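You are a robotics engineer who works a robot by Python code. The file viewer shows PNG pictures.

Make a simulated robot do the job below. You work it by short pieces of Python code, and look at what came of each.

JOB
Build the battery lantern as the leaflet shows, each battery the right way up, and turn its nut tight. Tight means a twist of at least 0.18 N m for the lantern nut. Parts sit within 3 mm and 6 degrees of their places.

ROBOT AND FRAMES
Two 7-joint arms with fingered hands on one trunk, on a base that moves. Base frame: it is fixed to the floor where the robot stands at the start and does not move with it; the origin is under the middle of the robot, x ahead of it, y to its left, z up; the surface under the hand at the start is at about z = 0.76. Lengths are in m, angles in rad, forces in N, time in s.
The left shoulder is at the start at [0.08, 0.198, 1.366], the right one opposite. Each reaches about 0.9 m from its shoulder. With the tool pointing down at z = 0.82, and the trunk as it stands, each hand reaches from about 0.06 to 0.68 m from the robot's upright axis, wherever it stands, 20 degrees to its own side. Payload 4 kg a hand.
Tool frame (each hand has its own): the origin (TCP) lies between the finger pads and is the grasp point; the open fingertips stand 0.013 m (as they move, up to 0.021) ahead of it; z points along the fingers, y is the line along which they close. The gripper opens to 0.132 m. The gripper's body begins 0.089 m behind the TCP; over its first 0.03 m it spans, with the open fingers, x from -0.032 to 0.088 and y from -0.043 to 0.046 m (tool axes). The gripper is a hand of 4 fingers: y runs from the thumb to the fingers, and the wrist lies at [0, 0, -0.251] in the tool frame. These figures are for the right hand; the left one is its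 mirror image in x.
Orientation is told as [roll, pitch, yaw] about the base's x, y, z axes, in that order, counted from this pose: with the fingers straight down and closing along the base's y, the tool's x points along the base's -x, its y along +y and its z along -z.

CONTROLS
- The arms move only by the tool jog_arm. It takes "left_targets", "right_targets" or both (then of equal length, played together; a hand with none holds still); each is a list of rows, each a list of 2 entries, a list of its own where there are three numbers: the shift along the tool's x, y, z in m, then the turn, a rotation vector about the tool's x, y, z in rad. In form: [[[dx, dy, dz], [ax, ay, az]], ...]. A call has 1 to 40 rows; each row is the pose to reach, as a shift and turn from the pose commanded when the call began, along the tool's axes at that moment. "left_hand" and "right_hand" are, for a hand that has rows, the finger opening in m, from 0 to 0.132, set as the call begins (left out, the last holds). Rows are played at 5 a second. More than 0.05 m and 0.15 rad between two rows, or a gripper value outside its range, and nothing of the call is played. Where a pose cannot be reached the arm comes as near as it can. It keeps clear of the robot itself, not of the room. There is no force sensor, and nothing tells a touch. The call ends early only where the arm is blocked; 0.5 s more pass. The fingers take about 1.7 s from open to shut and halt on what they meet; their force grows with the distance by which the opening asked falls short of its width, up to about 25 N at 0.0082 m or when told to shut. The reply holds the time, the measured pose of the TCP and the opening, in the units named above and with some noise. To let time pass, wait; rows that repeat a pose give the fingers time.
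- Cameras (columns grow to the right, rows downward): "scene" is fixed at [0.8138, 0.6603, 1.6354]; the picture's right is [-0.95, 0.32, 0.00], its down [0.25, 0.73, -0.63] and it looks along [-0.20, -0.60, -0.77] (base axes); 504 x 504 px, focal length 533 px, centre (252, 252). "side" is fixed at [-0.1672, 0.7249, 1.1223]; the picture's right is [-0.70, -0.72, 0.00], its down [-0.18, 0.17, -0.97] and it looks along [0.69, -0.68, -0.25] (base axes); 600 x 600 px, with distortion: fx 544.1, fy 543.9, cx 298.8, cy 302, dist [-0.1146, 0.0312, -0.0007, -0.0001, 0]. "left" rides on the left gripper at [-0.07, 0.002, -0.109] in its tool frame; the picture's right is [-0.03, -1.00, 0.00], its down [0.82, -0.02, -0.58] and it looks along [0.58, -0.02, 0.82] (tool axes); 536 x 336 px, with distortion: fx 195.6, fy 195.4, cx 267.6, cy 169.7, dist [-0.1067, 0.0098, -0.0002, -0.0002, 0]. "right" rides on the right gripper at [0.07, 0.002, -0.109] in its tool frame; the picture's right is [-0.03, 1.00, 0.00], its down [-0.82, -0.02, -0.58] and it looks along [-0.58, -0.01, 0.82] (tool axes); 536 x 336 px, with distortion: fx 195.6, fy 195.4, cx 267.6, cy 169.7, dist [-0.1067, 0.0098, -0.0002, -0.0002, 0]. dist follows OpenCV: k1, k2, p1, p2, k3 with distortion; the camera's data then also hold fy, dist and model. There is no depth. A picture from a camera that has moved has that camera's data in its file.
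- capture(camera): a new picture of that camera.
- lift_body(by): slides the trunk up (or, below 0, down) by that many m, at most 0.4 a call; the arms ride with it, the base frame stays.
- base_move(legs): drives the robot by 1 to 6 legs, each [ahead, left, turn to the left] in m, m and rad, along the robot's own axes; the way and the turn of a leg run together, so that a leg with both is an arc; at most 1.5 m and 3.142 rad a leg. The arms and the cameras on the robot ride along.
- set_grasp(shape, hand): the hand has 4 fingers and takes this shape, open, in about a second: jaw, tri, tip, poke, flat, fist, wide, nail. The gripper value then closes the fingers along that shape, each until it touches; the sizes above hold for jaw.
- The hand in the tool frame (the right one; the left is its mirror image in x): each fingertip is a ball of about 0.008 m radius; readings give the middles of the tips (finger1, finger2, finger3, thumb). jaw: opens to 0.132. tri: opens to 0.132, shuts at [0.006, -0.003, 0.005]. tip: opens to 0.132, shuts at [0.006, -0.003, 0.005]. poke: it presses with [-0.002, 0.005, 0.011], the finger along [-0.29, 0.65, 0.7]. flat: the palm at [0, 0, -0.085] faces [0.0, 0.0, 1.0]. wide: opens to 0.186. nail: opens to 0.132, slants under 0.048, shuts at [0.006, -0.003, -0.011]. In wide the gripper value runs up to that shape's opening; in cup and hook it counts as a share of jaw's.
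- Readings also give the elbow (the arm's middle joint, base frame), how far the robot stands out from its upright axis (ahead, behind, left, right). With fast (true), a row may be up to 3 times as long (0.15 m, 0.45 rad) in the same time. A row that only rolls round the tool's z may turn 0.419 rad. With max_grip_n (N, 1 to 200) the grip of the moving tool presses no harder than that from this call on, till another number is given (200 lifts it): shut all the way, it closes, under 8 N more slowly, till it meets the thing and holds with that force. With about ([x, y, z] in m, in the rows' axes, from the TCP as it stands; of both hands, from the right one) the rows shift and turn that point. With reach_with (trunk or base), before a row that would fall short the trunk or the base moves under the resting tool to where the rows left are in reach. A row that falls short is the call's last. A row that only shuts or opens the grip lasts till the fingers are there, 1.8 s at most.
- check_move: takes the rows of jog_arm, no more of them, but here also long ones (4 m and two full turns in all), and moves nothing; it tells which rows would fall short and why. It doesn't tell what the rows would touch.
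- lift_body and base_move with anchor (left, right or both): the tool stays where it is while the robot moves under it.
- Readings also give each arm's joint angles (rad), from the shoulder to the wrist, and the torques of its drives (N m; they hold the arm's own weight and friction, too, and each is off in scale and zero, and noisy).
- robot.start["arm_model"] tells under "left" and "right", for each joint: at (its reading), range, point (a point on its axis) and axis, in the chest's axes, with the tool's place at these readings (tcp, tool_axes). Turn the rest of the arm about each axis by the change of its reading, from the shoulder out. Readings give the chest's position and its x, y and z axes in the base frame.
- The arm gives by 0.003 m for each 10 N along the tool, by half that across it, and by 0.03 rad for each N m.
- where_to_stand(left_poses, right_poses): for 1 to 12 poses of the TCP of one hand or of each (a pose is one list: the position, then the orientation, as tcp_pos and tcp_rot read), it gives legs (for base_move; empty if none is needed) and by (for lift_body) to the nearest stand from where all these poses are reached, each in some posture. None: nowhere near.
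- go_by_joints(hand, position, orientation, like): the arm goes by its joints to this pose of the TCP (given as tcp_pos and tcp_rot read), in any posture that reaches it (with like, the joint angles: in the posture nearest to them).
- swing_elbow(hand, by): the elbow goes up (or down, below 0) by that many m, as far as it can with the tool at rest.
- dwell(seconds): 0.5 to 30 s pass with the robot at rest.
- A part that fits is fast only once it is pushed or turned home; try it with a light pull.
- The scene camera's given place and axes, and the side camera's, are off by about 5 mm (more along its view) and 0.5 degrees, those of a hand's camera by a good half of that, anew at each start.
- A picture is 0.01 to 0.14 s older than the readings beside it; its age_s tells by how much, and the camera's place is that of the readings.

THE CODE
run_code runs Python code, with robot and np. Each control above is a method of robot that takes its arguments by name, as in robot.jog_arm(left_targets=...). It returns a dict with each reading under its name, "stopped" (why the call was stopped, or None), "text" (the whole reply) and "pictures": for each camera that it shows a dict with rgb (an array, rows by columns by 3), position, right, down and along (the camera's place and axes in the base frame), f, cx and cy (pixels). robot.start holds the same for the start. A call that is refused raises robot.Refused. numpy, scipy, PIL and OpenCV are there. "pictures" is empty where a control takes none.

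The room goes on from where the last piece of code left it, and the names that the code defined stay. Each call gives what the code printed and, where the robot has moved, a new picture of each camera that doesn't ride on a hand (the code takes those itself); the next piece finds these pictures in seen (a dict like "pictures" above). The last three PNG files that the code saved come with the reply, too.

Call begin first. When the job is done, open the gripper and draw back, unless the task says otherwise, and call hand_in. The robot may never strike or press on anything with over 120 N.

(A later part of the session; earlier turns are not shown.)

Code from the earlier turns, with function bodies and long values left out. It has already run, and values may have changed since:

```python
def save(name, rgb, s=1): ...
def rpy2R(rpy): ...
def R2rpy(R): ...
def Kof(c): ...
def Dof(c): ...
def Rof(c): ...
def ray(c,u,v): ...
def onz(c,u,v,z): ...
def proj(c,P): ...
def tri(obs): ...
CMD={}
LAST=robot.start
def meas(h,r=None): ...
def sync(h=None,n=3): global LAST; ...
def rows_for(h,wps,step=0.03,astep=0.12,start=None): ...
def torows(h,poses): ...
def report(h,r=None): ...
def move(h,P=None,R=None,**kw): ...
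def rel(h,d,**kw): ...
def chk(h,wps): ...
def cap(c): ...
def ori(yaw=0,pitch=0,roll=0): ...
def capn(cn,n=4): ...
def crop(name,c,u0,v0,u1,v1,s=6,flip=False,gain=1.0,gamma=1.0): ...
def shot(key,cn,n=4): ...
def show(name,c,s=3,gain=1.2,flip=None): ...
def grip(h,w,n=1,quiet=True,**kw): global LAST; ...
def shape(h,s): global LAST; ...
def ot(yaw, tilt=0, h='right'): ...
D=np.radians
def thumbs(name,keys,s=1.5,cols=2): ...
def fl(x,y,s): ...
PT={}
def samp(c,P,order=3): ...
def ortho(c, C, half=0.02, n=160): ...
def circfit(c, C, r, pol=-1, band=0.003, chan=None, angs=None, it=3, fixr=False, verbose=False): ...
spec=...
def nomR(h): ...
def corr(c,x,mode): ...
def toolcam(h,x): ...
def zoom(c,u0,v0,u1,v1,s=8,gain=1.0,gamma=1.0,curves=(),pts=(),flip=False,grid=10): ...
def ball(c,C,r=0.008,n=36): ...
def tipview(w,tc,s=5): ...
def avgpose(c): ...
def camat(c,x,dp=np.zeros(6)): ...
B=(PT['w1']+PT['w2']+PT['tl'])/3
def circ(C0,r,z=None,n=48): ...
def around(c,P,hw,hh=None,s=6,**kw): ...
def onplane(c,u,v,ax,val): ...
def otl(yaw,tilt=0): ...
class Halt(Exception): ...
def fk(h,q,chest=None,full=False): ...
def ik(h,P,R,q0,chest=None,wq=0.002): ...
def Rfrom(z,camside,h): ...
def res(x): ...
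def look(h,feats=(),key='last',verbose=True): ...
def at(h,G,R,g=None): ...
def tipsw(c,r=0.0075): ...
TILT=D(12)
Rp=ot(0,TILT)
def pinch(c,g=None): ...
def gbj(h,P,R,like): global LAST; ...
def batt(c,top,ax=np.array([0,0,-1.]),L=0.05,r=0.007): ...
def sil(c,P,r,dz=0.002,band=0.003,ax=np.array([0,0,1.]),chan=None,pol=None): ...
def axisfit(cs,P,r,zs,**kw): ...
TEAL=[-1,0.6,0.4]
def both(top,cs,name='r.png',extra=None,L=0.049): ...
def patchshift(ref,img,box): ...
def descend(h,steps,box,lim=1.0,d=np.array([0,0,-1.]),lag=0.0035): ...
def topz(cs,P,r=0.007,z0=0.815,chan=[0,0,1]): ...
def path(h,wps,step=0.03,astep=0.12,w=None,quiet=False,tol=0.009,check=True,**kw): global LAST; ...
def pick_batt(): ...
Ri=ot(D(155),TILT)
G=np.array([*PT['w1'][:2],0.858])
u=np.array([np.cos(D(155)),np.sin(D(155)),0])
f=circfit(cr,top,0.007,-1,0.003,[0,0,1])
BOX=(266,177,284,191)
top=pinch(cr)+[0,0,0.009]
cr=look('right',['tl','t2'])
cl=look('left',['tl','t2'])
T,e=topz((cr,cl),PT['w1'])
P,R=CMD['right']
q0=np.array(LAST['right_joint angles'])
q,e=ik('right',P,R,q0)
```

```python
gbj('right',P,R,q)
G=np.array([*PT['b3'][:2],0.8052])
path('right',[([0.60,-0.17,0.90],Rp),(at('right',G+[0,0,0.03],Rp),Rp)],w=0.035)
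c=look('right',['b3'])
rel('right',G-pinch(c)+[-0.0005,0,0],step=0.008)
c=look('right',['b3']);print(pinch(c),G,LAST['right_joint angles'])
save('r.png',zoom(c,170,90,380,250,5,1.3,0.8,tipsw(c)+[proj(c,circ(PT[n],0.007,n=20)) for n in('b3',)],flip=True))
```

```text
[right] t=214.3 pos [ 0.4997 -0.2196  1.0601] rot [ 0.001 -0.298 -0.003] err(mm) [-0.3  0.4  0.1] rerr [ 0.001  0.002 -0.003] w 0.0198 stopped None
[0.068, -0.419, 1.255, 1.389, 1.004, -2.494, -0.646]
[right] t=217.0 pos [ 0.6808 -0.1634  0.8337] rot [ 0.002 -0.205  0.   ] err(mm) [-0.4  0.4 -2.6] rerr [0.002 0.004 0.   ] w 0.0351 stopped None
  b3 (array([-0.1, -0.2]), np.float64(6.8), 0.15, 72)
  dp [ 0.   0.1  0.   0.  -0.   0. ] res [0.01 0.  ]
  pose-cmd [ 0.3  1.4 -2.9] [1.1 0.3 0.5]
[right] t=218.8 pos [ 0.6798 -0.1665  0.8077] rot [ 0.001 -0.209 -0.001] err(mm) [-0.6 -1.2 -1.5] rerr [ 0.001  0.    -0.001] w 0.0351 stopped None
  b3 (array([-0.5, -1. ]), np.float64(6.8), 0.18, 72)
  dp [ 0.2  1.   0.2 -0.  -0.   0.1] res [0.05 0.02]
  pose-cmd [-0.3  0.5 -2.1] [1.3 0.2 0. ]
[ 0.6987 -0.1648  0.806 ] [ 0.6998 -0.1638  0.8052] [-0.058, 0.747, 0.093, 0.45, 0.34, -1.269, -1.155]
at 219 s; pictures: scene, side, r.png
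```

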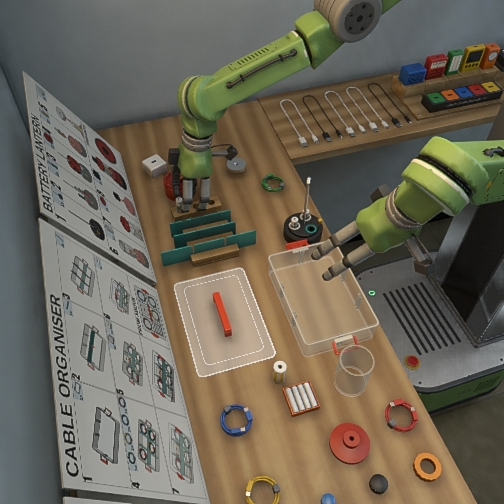

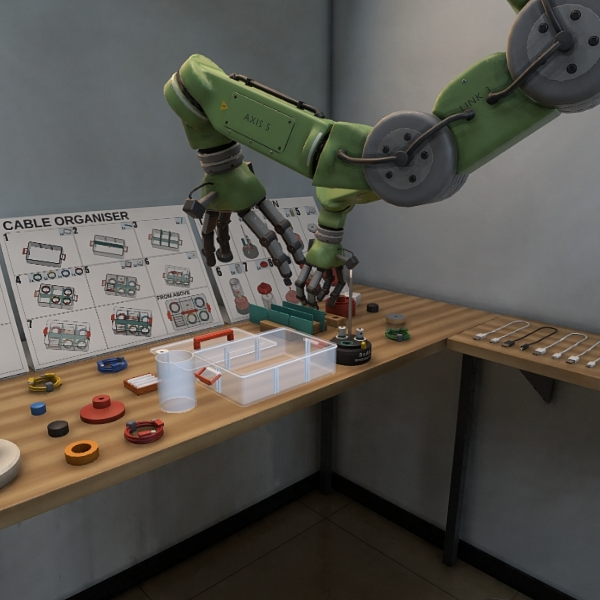

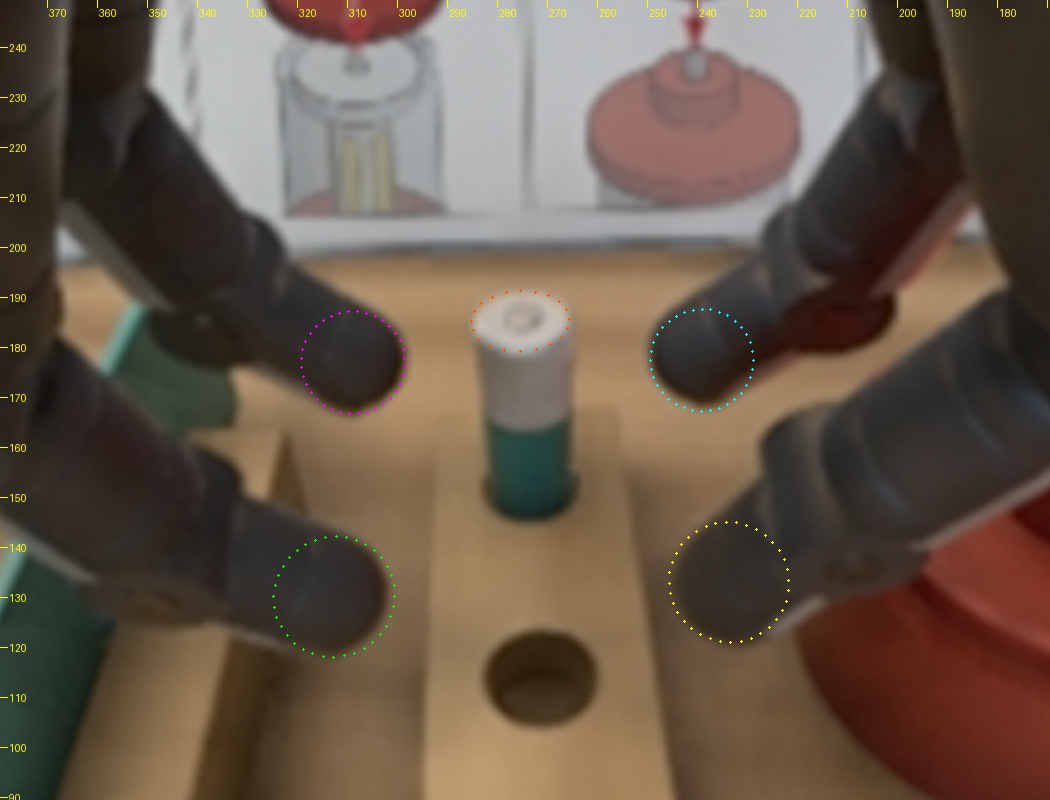

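```python
rel('right',[0.0006,0.0004,-0.0012],quiet=True)
pick_batt()
path('right',[([0.66,-0.165,0.88],Rp),([0.53,-0.14,0.88],Rp)],step=0.02)
c1=look('right',[])
move('right',[0.53,-0.14,0.88],ot(0,D(45)),astep=0.08)
c2=look('right',[])
save('r.png',np.hstack([zoom(c,230,110,320,210,7,1.3,0.8,flip=True) for c in(c1,c2)]))
print(patchshift(c1['rgb'],c2['rgb'],(266,150,284,190)))
HP=np.array([0.50,-0.10,1.04])
dW=np.array([0,1.,0]);cs=np.array([-1.,0,0])
RhR=Rfrom(dW*np.cos(TILT)-cs*np.sin(TILT),cs,'right');RhL=otl(D(-90),D(102))
print(RhR@np.array([np.sin(TILT),0,np.cos(TILT)]),RhL@np.array([-np.sin(TILT),0,np.cos(TILT)]))
chk('right',[([0.50,-0.16,1.0],ot(0,TILT)),(at('right',HP,RhR),RhR)])
chk('left',[([0.50,0.12,1.04],RhL),(at('left',HP+0.033*dW,RhL),RhL)])
```

```text
right w 0.0002 [[0.0186, 0.0077, 0.005], [-0.0187, 0.0116, 0.006], [-0.0179, -0.0131, 0.0055], [0.0181, -0.004, 0.0047]] None
right w 0.0003 [[0.0179, 0.0073, 0.0039], [-0.0182, 0.013, 0.0048], [-0.0184, -0.0113, 0.005], [0.019, -0.0029, 0.0037]] None
[right] t=226.9 pos [ 0.6802 -0.1644  0.8517] rot [ 0.001 -0.21  -0.001] err(mm) [-0.8  0.5  0.7] rerr [ 0.001 -0.001 -0.001] w 0.0003 stopped None
[right] t=229.7 pos [ 0.5295 -0.1393  0.8806] rot [ 0.001 -0.209 -0.001] err(mm) [-0.5  0.7  0.6] rerr [ 0.001  0.    -0.001] w 0.0003 stopped None
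  pose-cmd [ 0.4  0.8 -0.5] [ 1.1  0.2 -0.1]
[right] t=232.2 pos [ 0.5295 -0.1395  0.8806] rot [ 0.    -0.787  0.001] err(mm) [-0.5  0.5  0.6] rerr [ 0.    -0.002  0.001] w 0.0003 stopped None
  pose-cmd [-0.4  0.5 -0.2] [-0.6 -1.5  0.5]
(array([0.  , 0.25]), 0.981076180934906)
[0. 1. 0.] [ 0. -1. -0.]
every row is in reach
right fingertips at the last pose, as now bent (base frame): [[0.465, -0.093, 1.047], [0.5, -0.1, 1.052], [0.5, -0.1, 1.028], [0.465, -0.093, 1.037]]
every row is in reach
left fingertips at the last pose, as now bent (base frame): [[0.424, -0.075, 1.006], [0.424, -0.067, 1.041], [0.572, -0.067, 1.042], [0.572, -0.075, 1.007]]
at 233 s; pictures: scene, side, r.png
```

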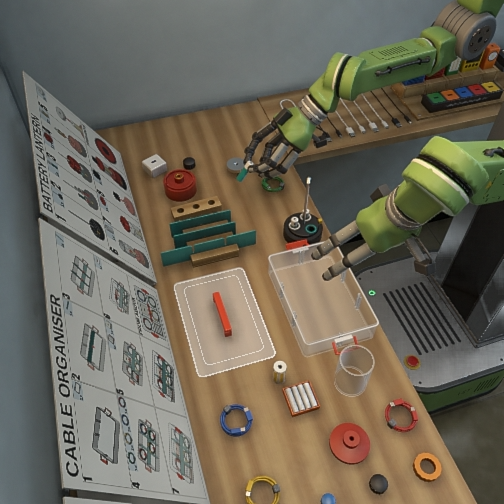

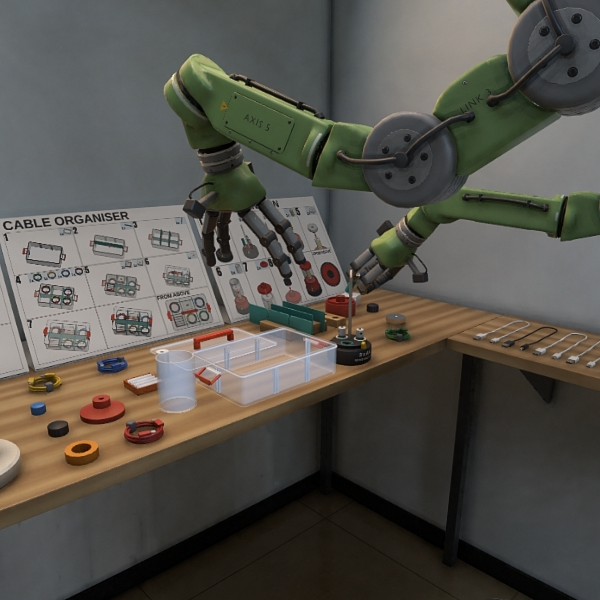

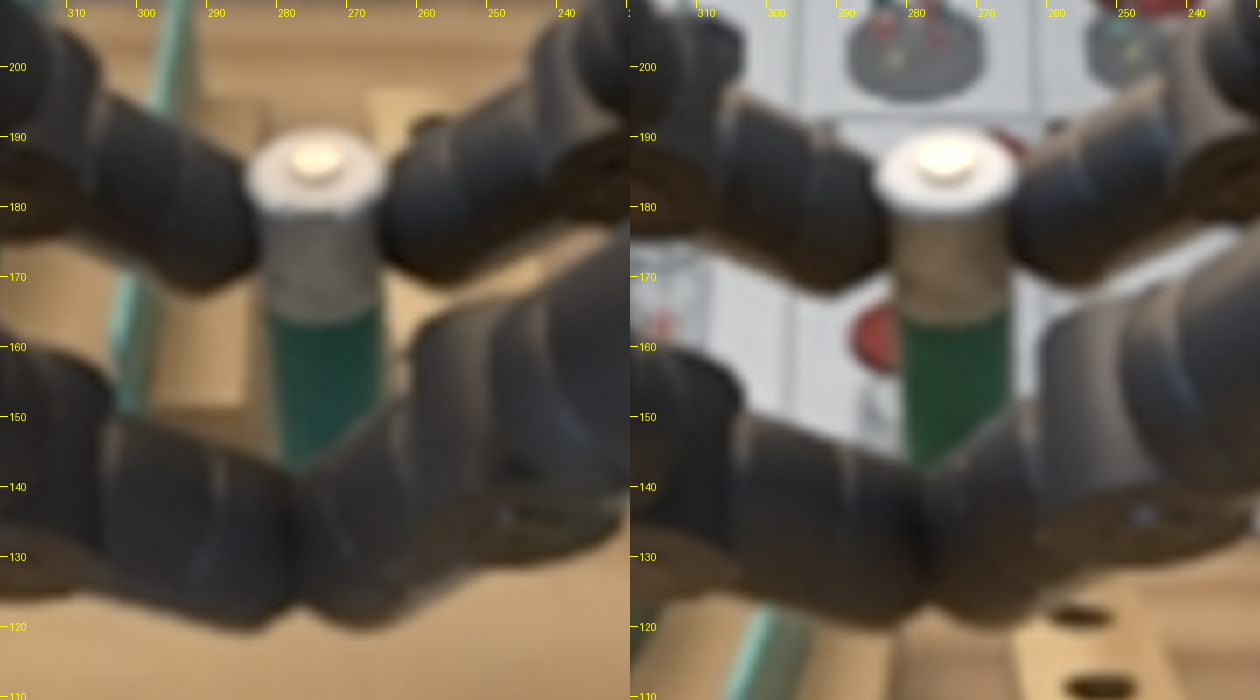

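```python
move('left',[0.50,0.16,1.04],RhL,w=0.035,astep=0.1);print(LAST['left_joint angles'],LAST['left_elbow'])
path('right',[([0.51,-0.16,1.0],ot(0,D(30))),(at('right',HP,RhR),RhR)],step=0.02,astep=0.08);print(LAST['right_joint angles'],LAST['right_elbow'])
move('left',at('left',HP+(0.033+0.04)*dW,RhL),step=0.02)
cr=look('right',[]);cl=look('left',[])
print(pinch(cr),pinch(cl))
def hview(cr,cl,name='r.png'):
    Pr,Rr=cr['pose'];d=Rr@np.array([np.sin(TILT),0,np.cos(TILT)]);top=pinch(cr)-0.0075*d
    Pl,Rl=cl['pose']
    ims=[around(c,top+0.035*d,55,60,7,gain=1.4,gamma=0.7,curves=[batt(c,top,d,0.049)]+[np.vstack([ball(c,Pl+Rl@t,0.0075,20) for t in cl['tips']]),np.vstack([ball(c,Pr+Rr@t,0.0075,20) for t in cr['tips']])]) for c in(cr,cl)]
    save(name,np.hstack(ims));return top,d
top,d=hview(cr,cl)
```

```text
[left] t=236.1 pos [0.4992 0.1603 1.039 ] rot [ 3.112  1.389 -1.592] err(mm) [-0.8  0.3 -1. ] rerr [0.028 0.005 0.008] w 0.0345 stopped None
[0.466, 0.25, 0.693, 0.223, 2.868, -2.866, -2.201] [0.2547, 0.2893, 1.1488]
[right] t=241.9 pos [ 0.4826 -0.0997  1.0406] rot [ 1.572  0.001 -0.21 ] err(mm) [1.2 1.4 0.6] rerr [ 0.001  0.001 -0.001] w 0.0003 stopped None
[0.405, -0.3, 0.92, 0.857, 2.332, -2.204, -0.885] [0.1498, -0.2258, 1.107]
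[left] t=244.5 pos [ 0.5001 -0.0286  1.0162] rot [ 3.107  1.387 -1.599] err(mm) [ 0.1 -2.7 -5.2] rerr [0.026 0.006 0.006] w 0.0345 stopped None
  pose-cmd [-1.1  0.4 -1.1] [-0.6  1.  -0.5]
  pose-cmd [ 0.4 -2.1 -4.9] [26.7  6.5  6.9]
[ 0.4989 -0.0996  1.0389] [ 0.5005 -0.0296  1.035 ]
at 245 s; pictures: scene, side, r.png
```

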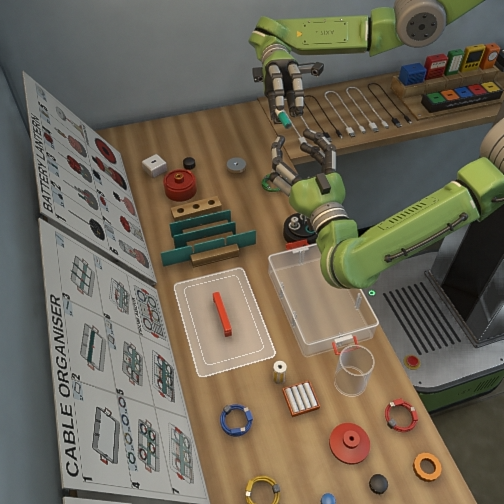

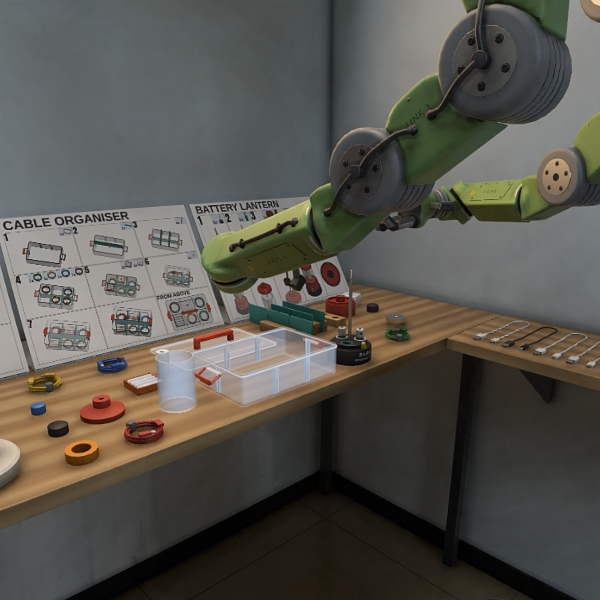

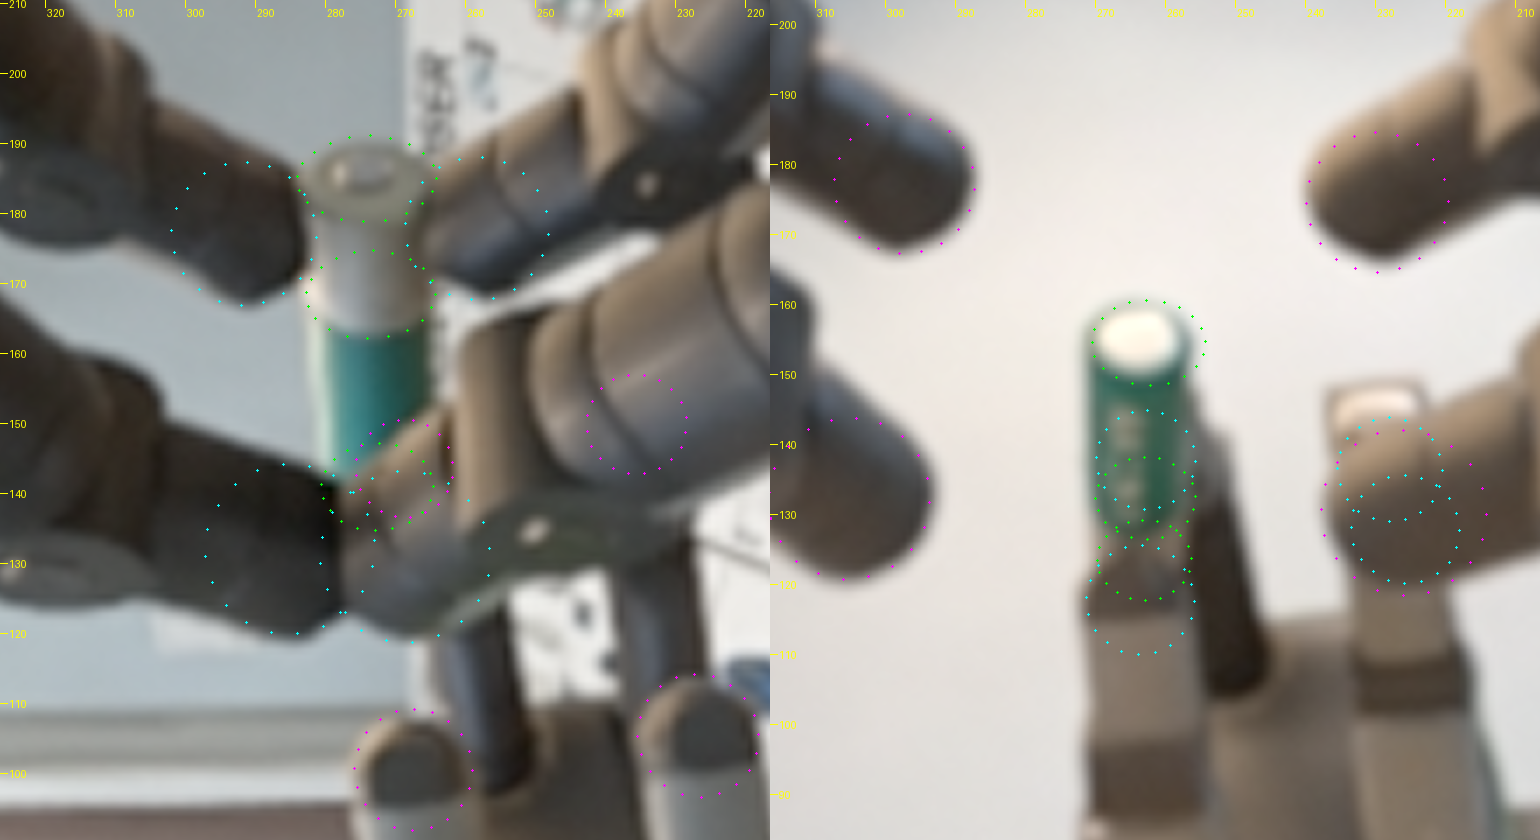

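```python
print(LAST['left_joint angles'])
CMD['left']=cl['pose']
Pb=pinch(cr)+0.033*d+[0.0004,0,0]
move('left',at('left',Pb+0.025*dW,RhL),RhL,step=0.008,astep=0.02);print(LAST['left_joint angles'])
cr=look('right',[]);cl=look('left',[]);print(pinch(cr),pinch(cl))
top,d=hview(cr,cl,'r2.png')
Pb=pinch(cr)+0.033*d+[0.0004,0,0]
if np.linalg.norm((Pb-pinch(cl))[[0,2]])<0.004:
    rel('left',Pb-pinch(cl),step=0.006)
    cr=look('right',[]);cl=look('left',[]);print(pinch(cr),pinch(cl),pinch(cr)+0.033*d)
    top,d=hview(cr,cl)
```

```text
[0.054, 0.024, 0.707, 0.482, 2.423, -2.065, -2.786]
[left] t=246.2 pos [ 0.4991 -0.0399  1.02  ] rot [-3.114  1.361 -1.542] err(mm) [-0.3  0.6 -0.2] rerr [-0.    -0.006  0.002] w 0.0345 stopped None
[0.021, 0.044, 0.681, 0.475, 2.449, -2.051, -2.82]
  pose-cmd [-0.9  0.5 -0.9] [-0.6  1.  -0.5]
  pose-cmd [-0.8  0.8 -0.5] [-0.5 -7.   1.8]
[ 0.4991 -0.0996  1.0391] [ 0.4984 -0.0408  1.0383]
[left] t=248.5 pos [ 0.4996 -0.065   1.0211] rot [-3.112  1.361 -1.54 ] err(mm) [-0.8  1.2  0.1] rerr [-0.    -0.006  0.002] w 0.0345 stopped None
  pose-cmd [-0.9  0.4 -0.9] [-0.6  1.  -0.5]
  pose-cmd [-0.5  1.6 -0.4] [-0.4 -6.6  3. ]
[ 0.4991 -0.0996  1.0391] [ 0.4997 -0.0657  1.0392] [ 0.4991 -0.0666  1.0391]
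at 250 s; pictures: scene, side, r2.png, r.png
```

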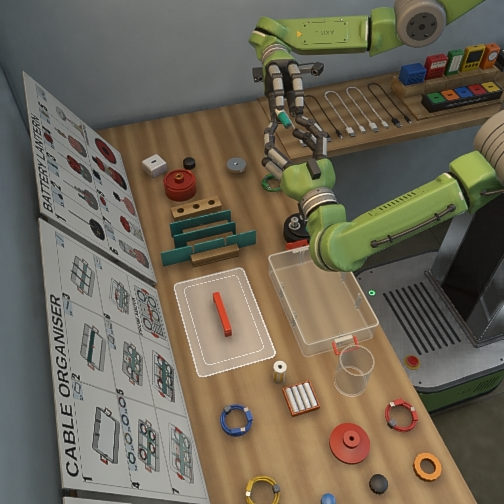

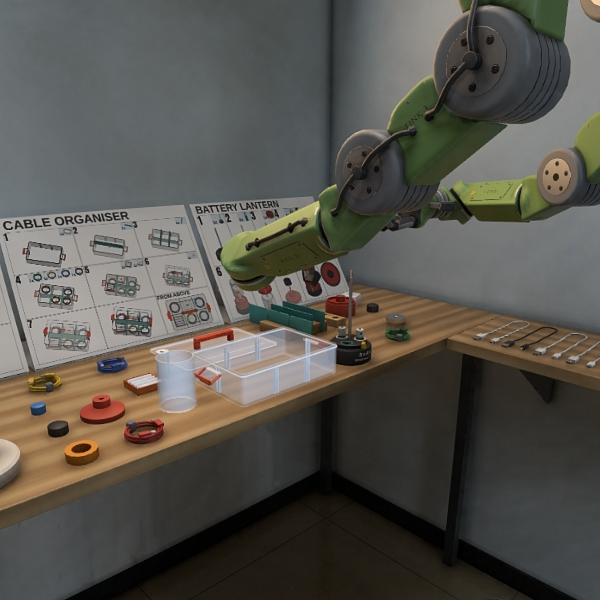

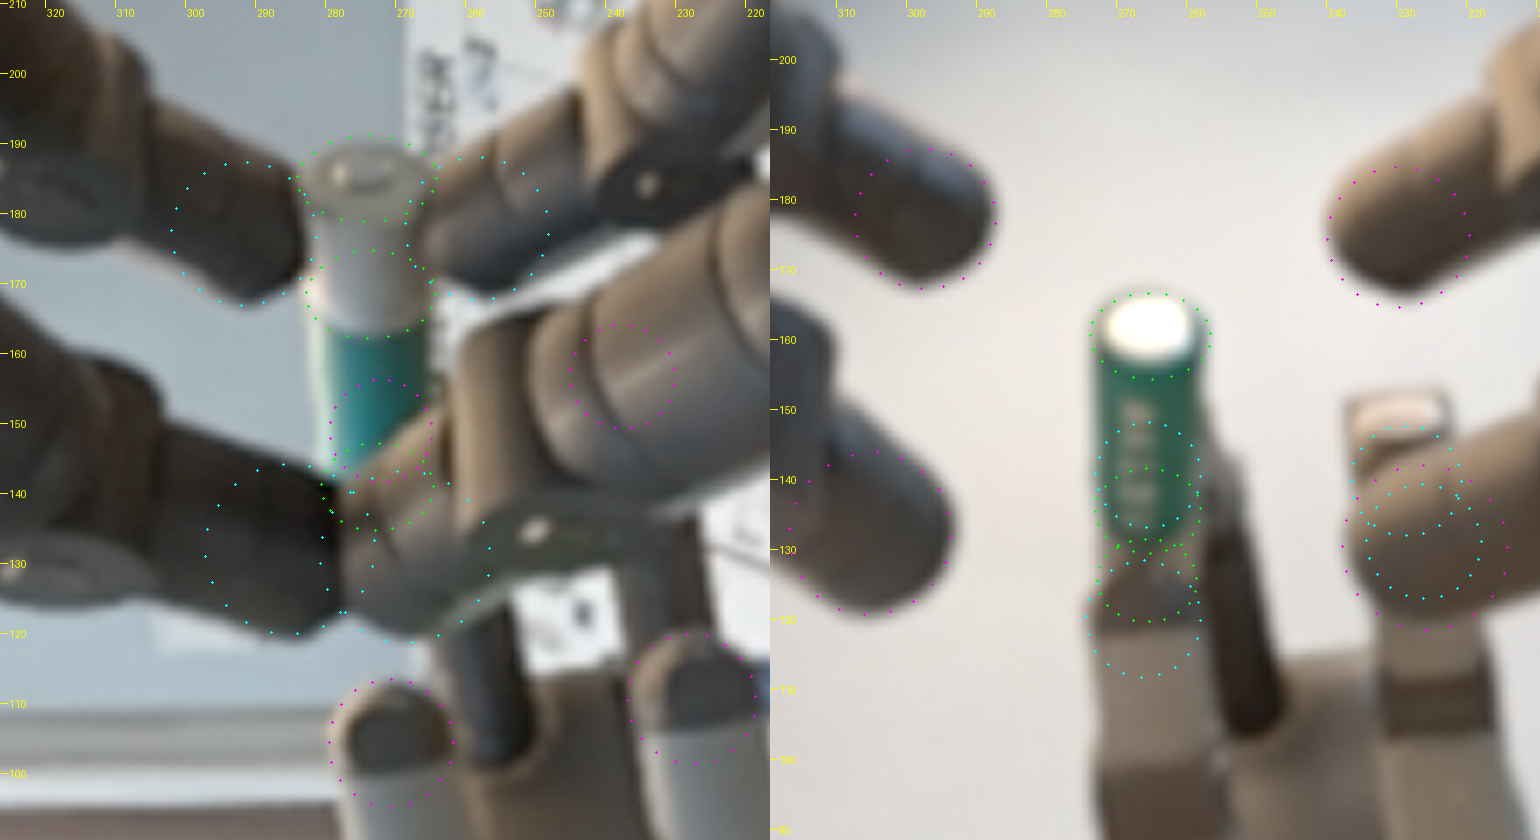

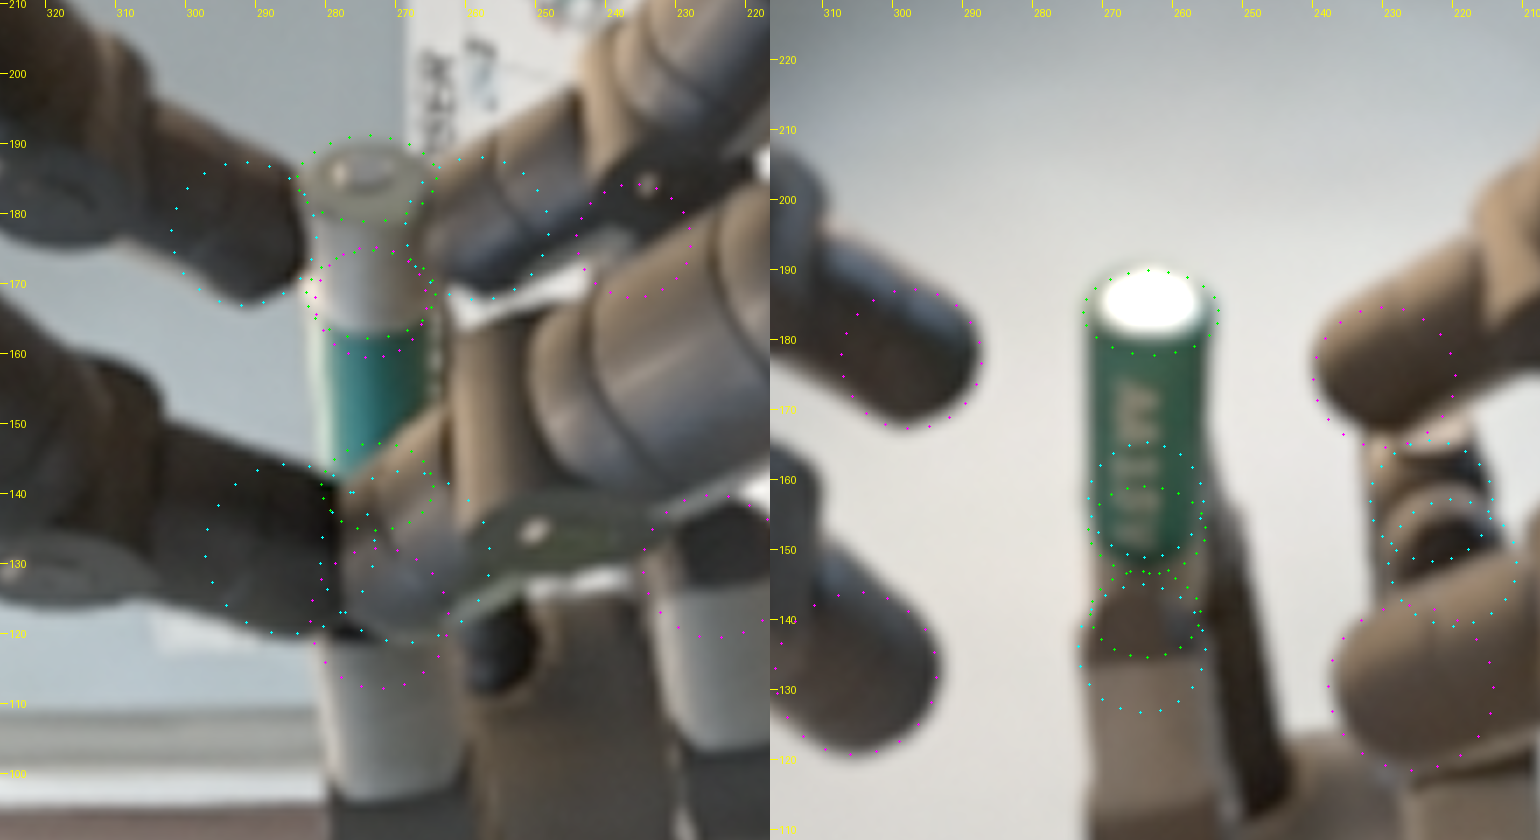

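```python
rel('left',[0,0,0.0005],quiet=True)
grip('left',0.022,n=2,max_grip_n=7)
grip('left',0.0,n=6,quiet=False,max_grip_n=7)
grip('left',0.0,n=3,quiet=False,max_grip_n=12)
tl_=np.array(LAST['left_fingertips']);gap=tl_[1,1]-tl_[2,1];print(gap)
cl=look('left',[]);cr=look('right',[]);hview(cr,cl,'r2.png')
if 0.021<gap<0.028:
    grip('right',0.03,n=3,quiet=False)
    rel('right',[0,-0.035,0],step=0.008)
    cl=look('left',[]);cr=look('right',[])
    Pl,Rl=cl['pose'];dl=Rl@np.array([-np.sin(TILT),0,np.cos(TILT)]);top=pinch(cl)-0.0085*dl
    save('r.png',np.hstack([around(c,top+0.025*dl,55,60,7,gain=1.2,gamma=0.8,curves=[batt(c,top,dl,0.049)]) for c in(cr,cl)]))
```

```text
left w 0.0009 [[-0.018, 0.0073, 0.004], [0.0183, 0.0121, 0.0041], [0.018, -0.0116, 0.0042], [-0.0179, -0.004, 0.0053]] None
left w 0.0009 [[-0.0179, 0.0078, 0.0045], [0.0188, 0.0122, 0.0049], [0.018, -0.0116, 0.0042], [-0.018, -0.0033, 0.0054]] None
0.0238
  pose-cmd [-0.3  1.2 -0.7] [-0.2 -6.6  2.9]
  pose-cmd [-0.9  0.6 -0.9] [-0.7  1.  -0.3]
right w 0.0293 [[0.0177, 0.0217, 0.0042], [-0.0178, 0.0227, 0.0048], [-0.018, -0.0232, 0.0053], [0.017, -0.0227, 0.0061]] None
[right] t=257.7 pos [ 0.4815 -0.1361  1.0403] rot [ 1.57   0.001 -0.21 ] err(mm) [0.1 0.  0.3] rerr [-0.001  0.001 -0.001] w 0.0293 stopped None
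  pose-cmd [-0.2  1.4 -0.8] [-0.3 -6.6  3. ]
  pose-cmd [-0.5  0.3  0.2] [-0.7  1.7 -0.3]
at 259 s; pictures: scene, side, r2.png, r.png
```

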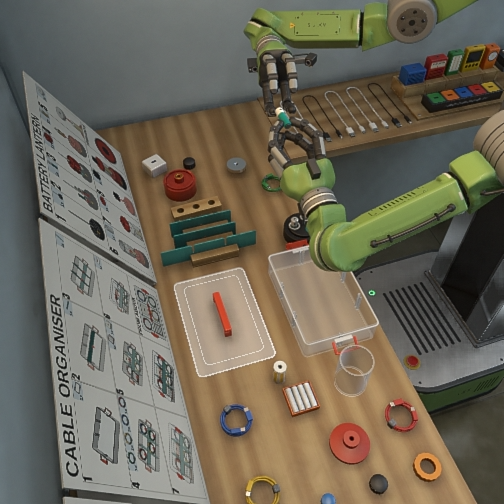

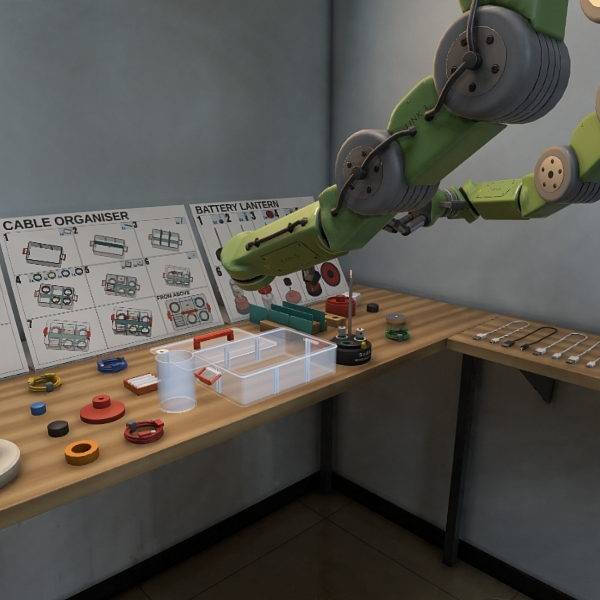

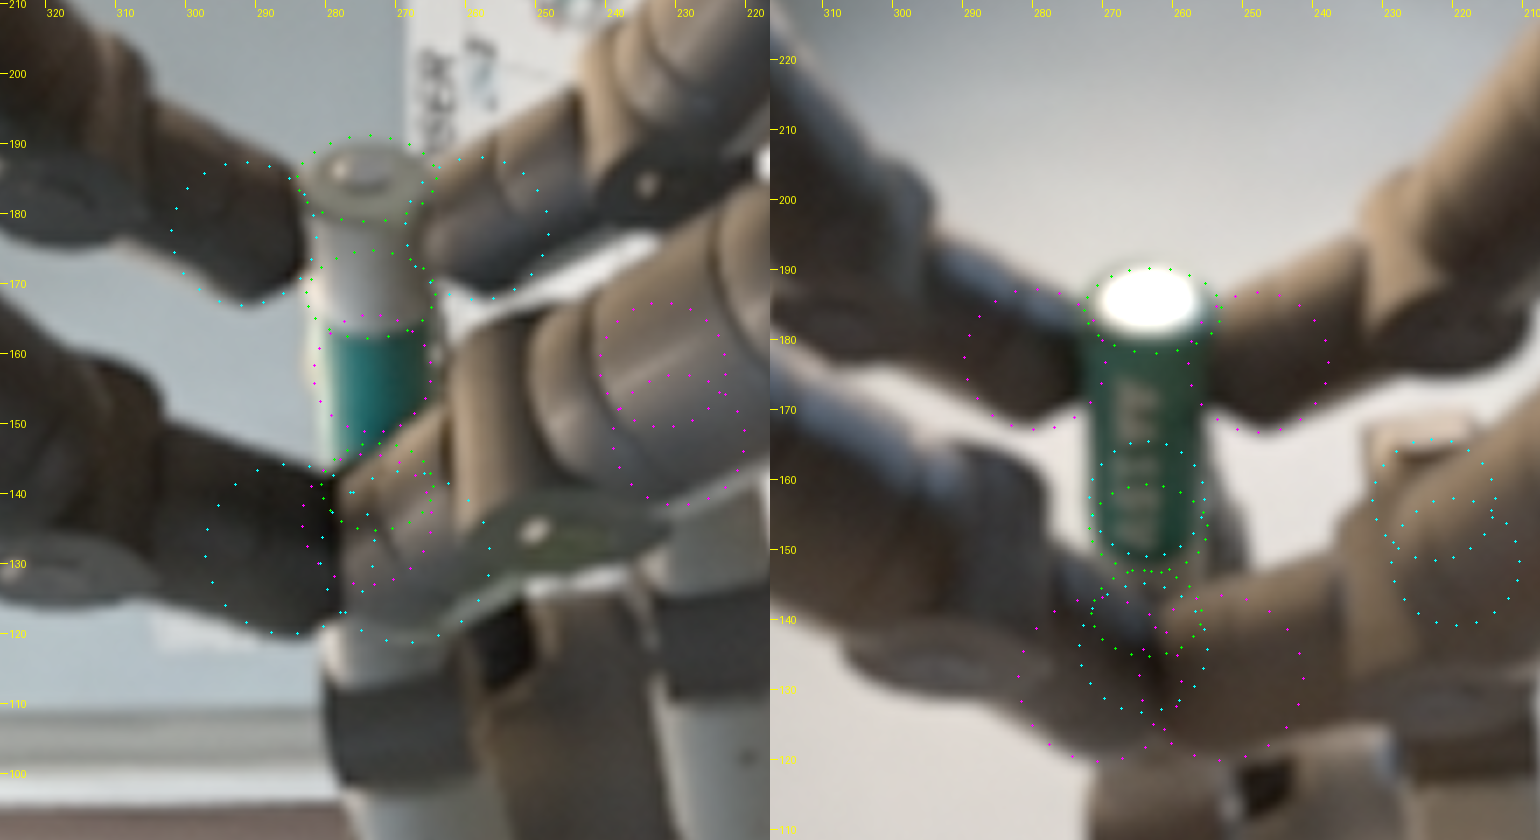

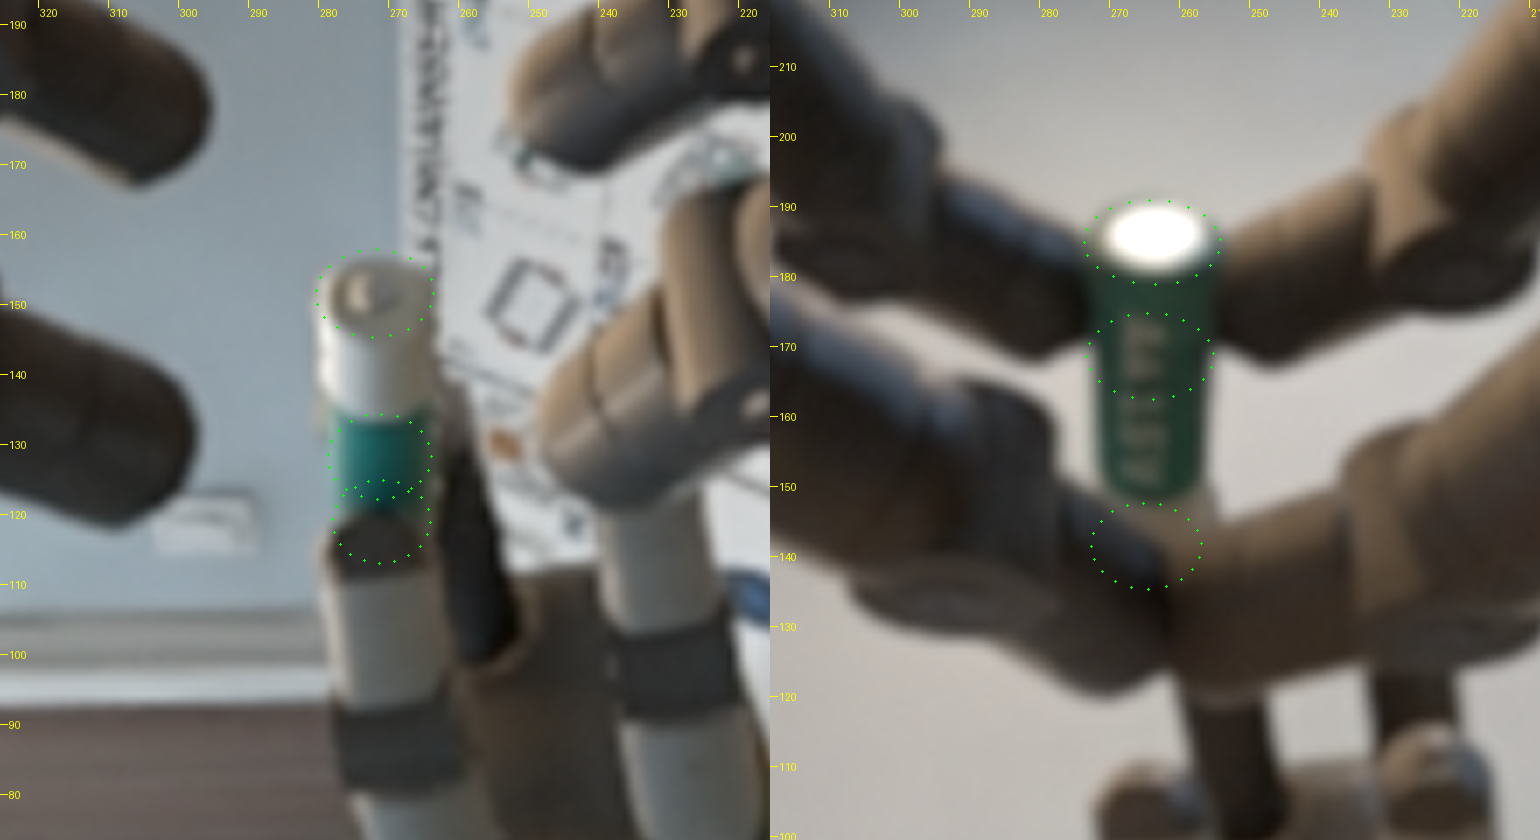

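```python
path('right',[(CMD['right'][0]+[0,-0.04,0],None),([0.46,-0.22,0.98],ot(D(45),0.35))],w=0.132,astep=0.1)
Ri=otl(D(-63.3),TILT);u=np.array([np.cos(D(-63.3)),np.sin(D(-63.3)),0]);G=np.array([*PT['tl'][:2],0.856])
path('left',[([0.49,0.03,1.02],None),([0.46,0.07,0.96],otl(D(-75),D(30))),(at('left',G-0.035*u+[0,0,0.03],Ri),Ri)],step=0.02,astep=0.08);print(LAST['left_joint angles'])
move('right',[0.38,-0.10,0.86],ot(D(50),0.35))
move('left',at('left',G,Ri),step=0.008)
cr=look('right',['tl','t2','t1']);cl=look('left',['t1','t2'])
top=pinch(cl)+[0,0,0.0085];print(top)
top[:2]=PT['tl'][:2];both(top,(cr,cl))
```

```text
[right] t=263.7 pos [ 0.4597 -0.22    0.9797] rot [-0.002 -0.348  0.786] err(mm) [-0.3  0.  -0.3] rerr [-0.003  0.    -0.   ] w 0.1299 stopped None
[left] t=269.5 pos [0.4308 0.0445 0.8876] rot [-0.005  0.214  2.039] err(mm) [0.8 2.8 0.5] rerr [-0.002 -0.006  0.003] w 0.001 stopped None
[-0.319, -0.545, 1.11, 1.157, 0.757, -1.901, -1.733]
[right] t=271.5 pos [ 0.3799 -0.0999  0.8597] rot [ 0.    -0.348  0.87 ] err(mm) [-0.1  0.1 -0.3] rerr [-0.002  0.001 -0.003] w 0.1299 stopped None
[left] t=273.1 pos [0.4466 0.011  0.857 ] rot [-0.001  0.211  2.038] err(mm) [ 0.8  0.6 -0.1] rerr [-0.001 -0.002  0.001] w 0.001 stopped None
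  tl (array([-1.3, -1.2]), np.float64(11.8), 0.17, 57)
  t2 (array([0.4, 0.4]), np.float64(7.1), 0.2, 68)
  t1 (array([-2.2,  1.1]), np.float64(6.6), 0.35, 33)
  dp [ 0.1  0.1  0.   0.8 -0.4 -0.6] res [-0.12  0.56  0.1  -0.39]
  pose-cmd [ 0.6  0.6 -0.9] [-1.   2.2 -1.9]
  t1 (array([ 3.7, -3.8]), np.float64(7.6), 0.18, 61)
  t2 (array([ 0.2, -1. ]), np.float64(7.1), 0.16, 69)
  dp [-0.3 -0.1 -1.6 -0.   1.2  0.7] res [-0.73 -2.23  0.53  0.55]
  pose-cmd [ 1.1  0.3 -2.2] [-3.1 -2.8  2. ]
[ 0.4552 -0.0059  0.8624]
at 274 s; pictures: scene, side, r.png
```

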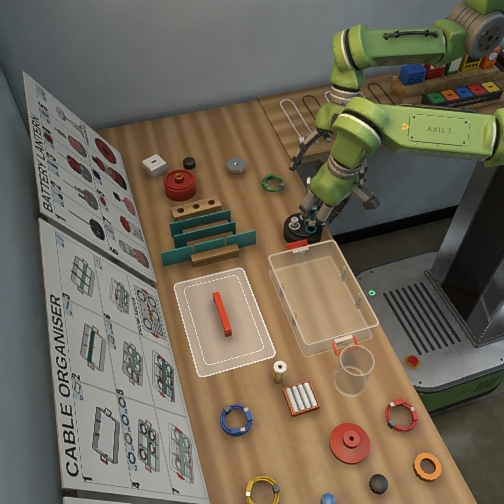

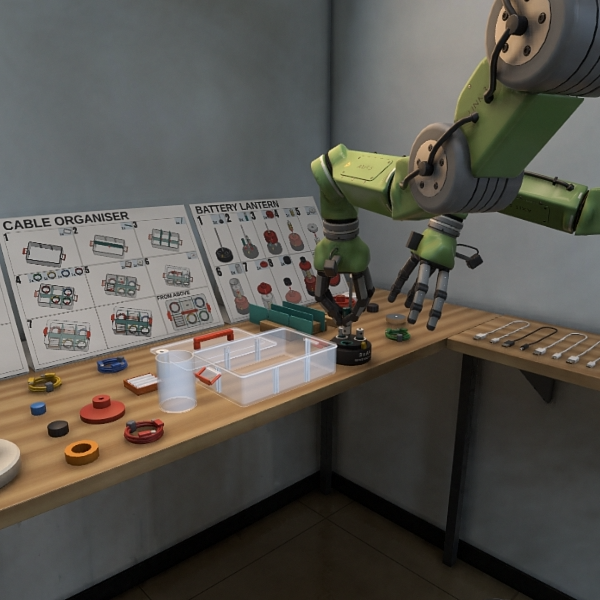

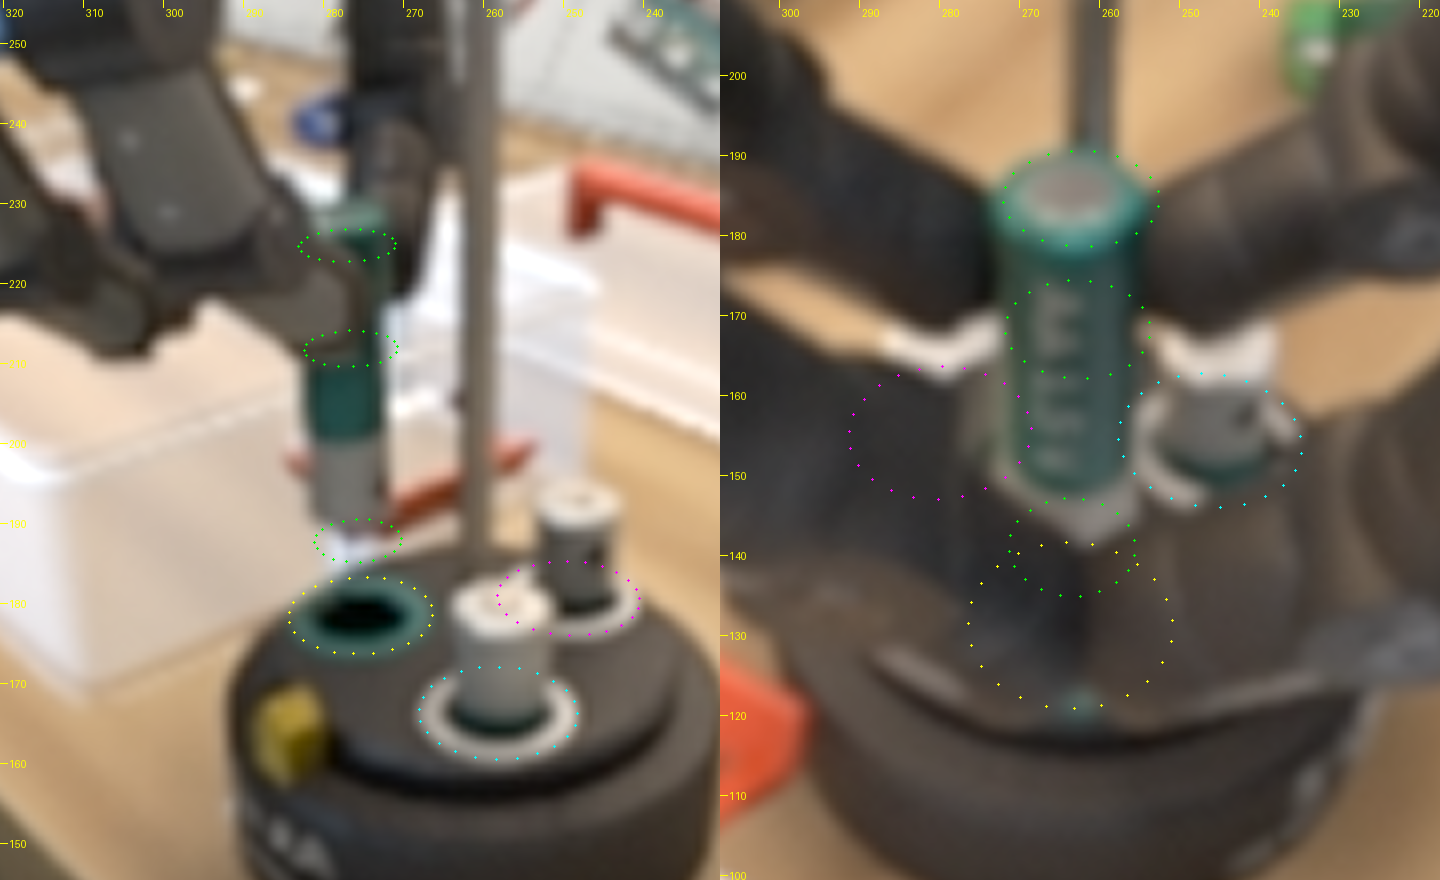

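```python
cr=look('right',['tl','w2']);cl=look('left',[])
f=circfit(cr,[*PT['w1'][:2],0.8166],0.007,-1,0.003,[0,0,1]);print(f);PT['t1']=f[0]
for c in(cr,cl):
    print(c['name'],'rod',[np.round(np.array(sil(c,[B[0],B[1],z],0.003,band=0.0018)[:2])*1e3,2).tolist() for z in((0.815,0.83,0.85,0.87) if c is cr else (0.868,0.875,0.885,0.9))])
x=axisfit([cr,cl],[*PT['tl'][:2],0.815],0.007,[[0.84,0.835,0.825,0.82],[0.85,0.845,0.84,0.835]],band=0.002)
print(circfit(cl,pinch(cl)+[0,0,0.0085],0.007,-1,0.002,[0,1,1]),pinch(cl),PT['tl'])
```

```text
tl (array([-1.3, -1.1]), np.float64(11.8), 0.15, 57)
  w2 (array([-0.6, -0.3]), np.float64(12.1), 0.22, 61)
  dp [ 0.3  0.   0.4  0.7 -0.4 -0.4] res [-0.06  0.23  0.03 -0.14]
  pose-cmd [ 0.7  0.6 -0.5] [-1.1  2.2 -1.8]
  pose-cmd [ 1.4  0.3 -0.6] [-3.1 -4.   1.3]
(array([ 0.4864, -0.0245,  0.8166]), np.float64(0.006765157977865571), 0.18225250825037143, 60)
right rod [[-0.85, 4.02], [0.66, 2.45], [0.08, 2.87], [0.05, 2.76]]
left rod [[-0.47, 2.52], [-0.49, 2.66], [-0.39, 2.6], [0.17, 3.23]]
   right 0.84 off 1.27 r 6.59 [-0.78  0.62]
   right 0.835 off 1.22 r 6.58 [-0.78  0.62]
   right 0.825 off 1.55 r 7.05 [-0.78  0.62]
   right 0.82 off 1.24 r 6.41 [-0.78  0.62]
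   left 0.85 off 0.98 r 6.52 [0.9  0.45]
   left 0.845 off 0.09 r 7.89 [0.9  0.45]
   left 0.84 off 0.25 r 6.69 [0.9  0.45]
   left 0.835 off 0.65 r 6.25 [0.9  0.45]
  offset mm [-0.58  1.52] slope [0.011 0.005]
(array([ 0.4562, -0.0058,  0.864 ]), np.float64(0.007354707155943235), 0.4348686596152337, 56) [ 0.4556 -0.0059  0.8555] [ 0.4541 -0.0062  0.7993]
at 275 s; pictures: scene, side
```

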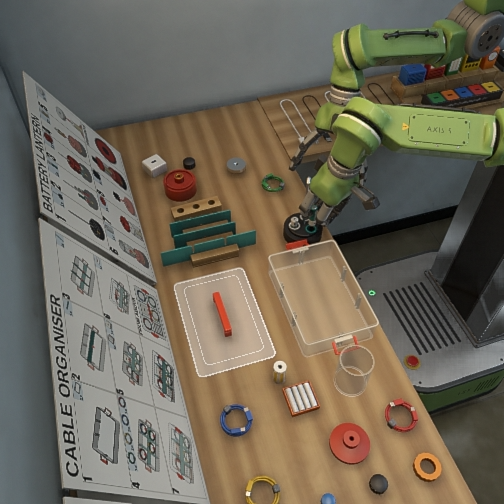

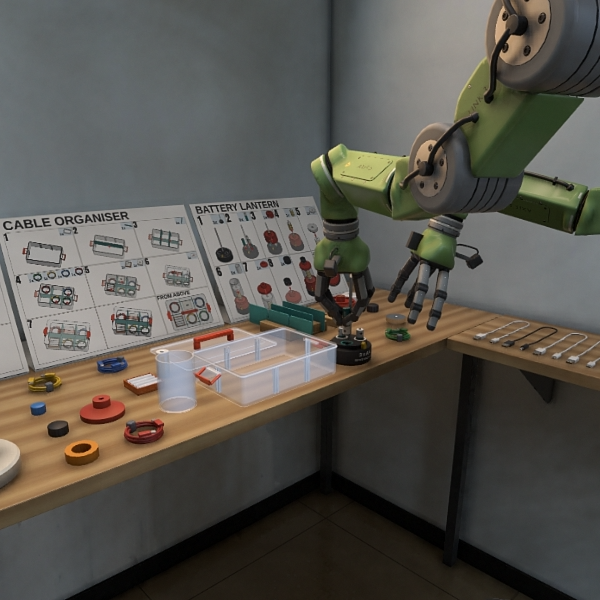

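```python
rel('left',[-0.0001,-0.002,-0.010],step=0.005)
cr=look('right',['w2']);cl=look('left',[])
for c in(cr,cl):
    print(c['name'],'rod',[np.round(np.array(sil(c,[B[0],B[1],z],0.003,band=0.0018)[:2])*1e3,2).tolist() for z in((0.85,0.87,0.89) if c is cr else (0.858,0.865,0.875))])
x=axisfit([cr,cl],[*PT['tl'][:2],0.805],0.007,[[0.83,0.825,0.815,0.81],[0.84,0.835,0.83,0.825]],band=0.002)
top=pinch(cl)+[0,0,0.0095];print(top);top[:2]=PT['tl'][:2];both(top,(cr,cl))
```

```text
[left] t=276.1 pos [0.4473 0.0113 0.848 ] rot [-0.001  0.213  2.038] err(mm) [1.6 2.9 0.9] rerr [-0.003 -0.002  0.001] w 0.001 stopped None
  w2 (array([-0.4, -0.2]), np.float64(12.1), 0.23, 60)
  dp [ 0.2 -0.   0.2  0.1 -0.2 -0.1] res [-0.01  0.02]
  pose-cmd [ 0.6  0.5 -0.7] [-1.7  2.4 -1.4]
  pose-cmd [ 0.9  2.5 -0.1] [-1.8 -2.4  1.9]
right rod [[0.13, 2.83], [-0.66, 1.98], [0.52, 2.93]]
left rod [[-0.67, 2.61], [-0.65, 2.7], [-0.62, 2.78]]
   right 0.83 off -0.08 r 6.48 [-0.78  0.62]
   right 0.825 off -0.1 r 6.41 [-0.78  0.62]
   right 0.815 off -0.33 r 6.81 [-0.78  0.62]
   right 0.81 off -0.13 r 6.57 [-0.78  0.62]
   left 0.84 off 1.95 r 6.64 [0.89 0.45]
   left 0.835 off 0.16 r 6.5 [0.89 0.45]
   left 0.83 off 0.3 r 6.15 [0.89 0.45]
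   left 0.825 off 0.22 r 6.37 [0.89 0.45]
  offset mm [-0.8  -1.26] slope [0.048 0.061]
[ 0.455  -0.0057  0.8554]
at 277 s; pictures: scene, side, r.png
```

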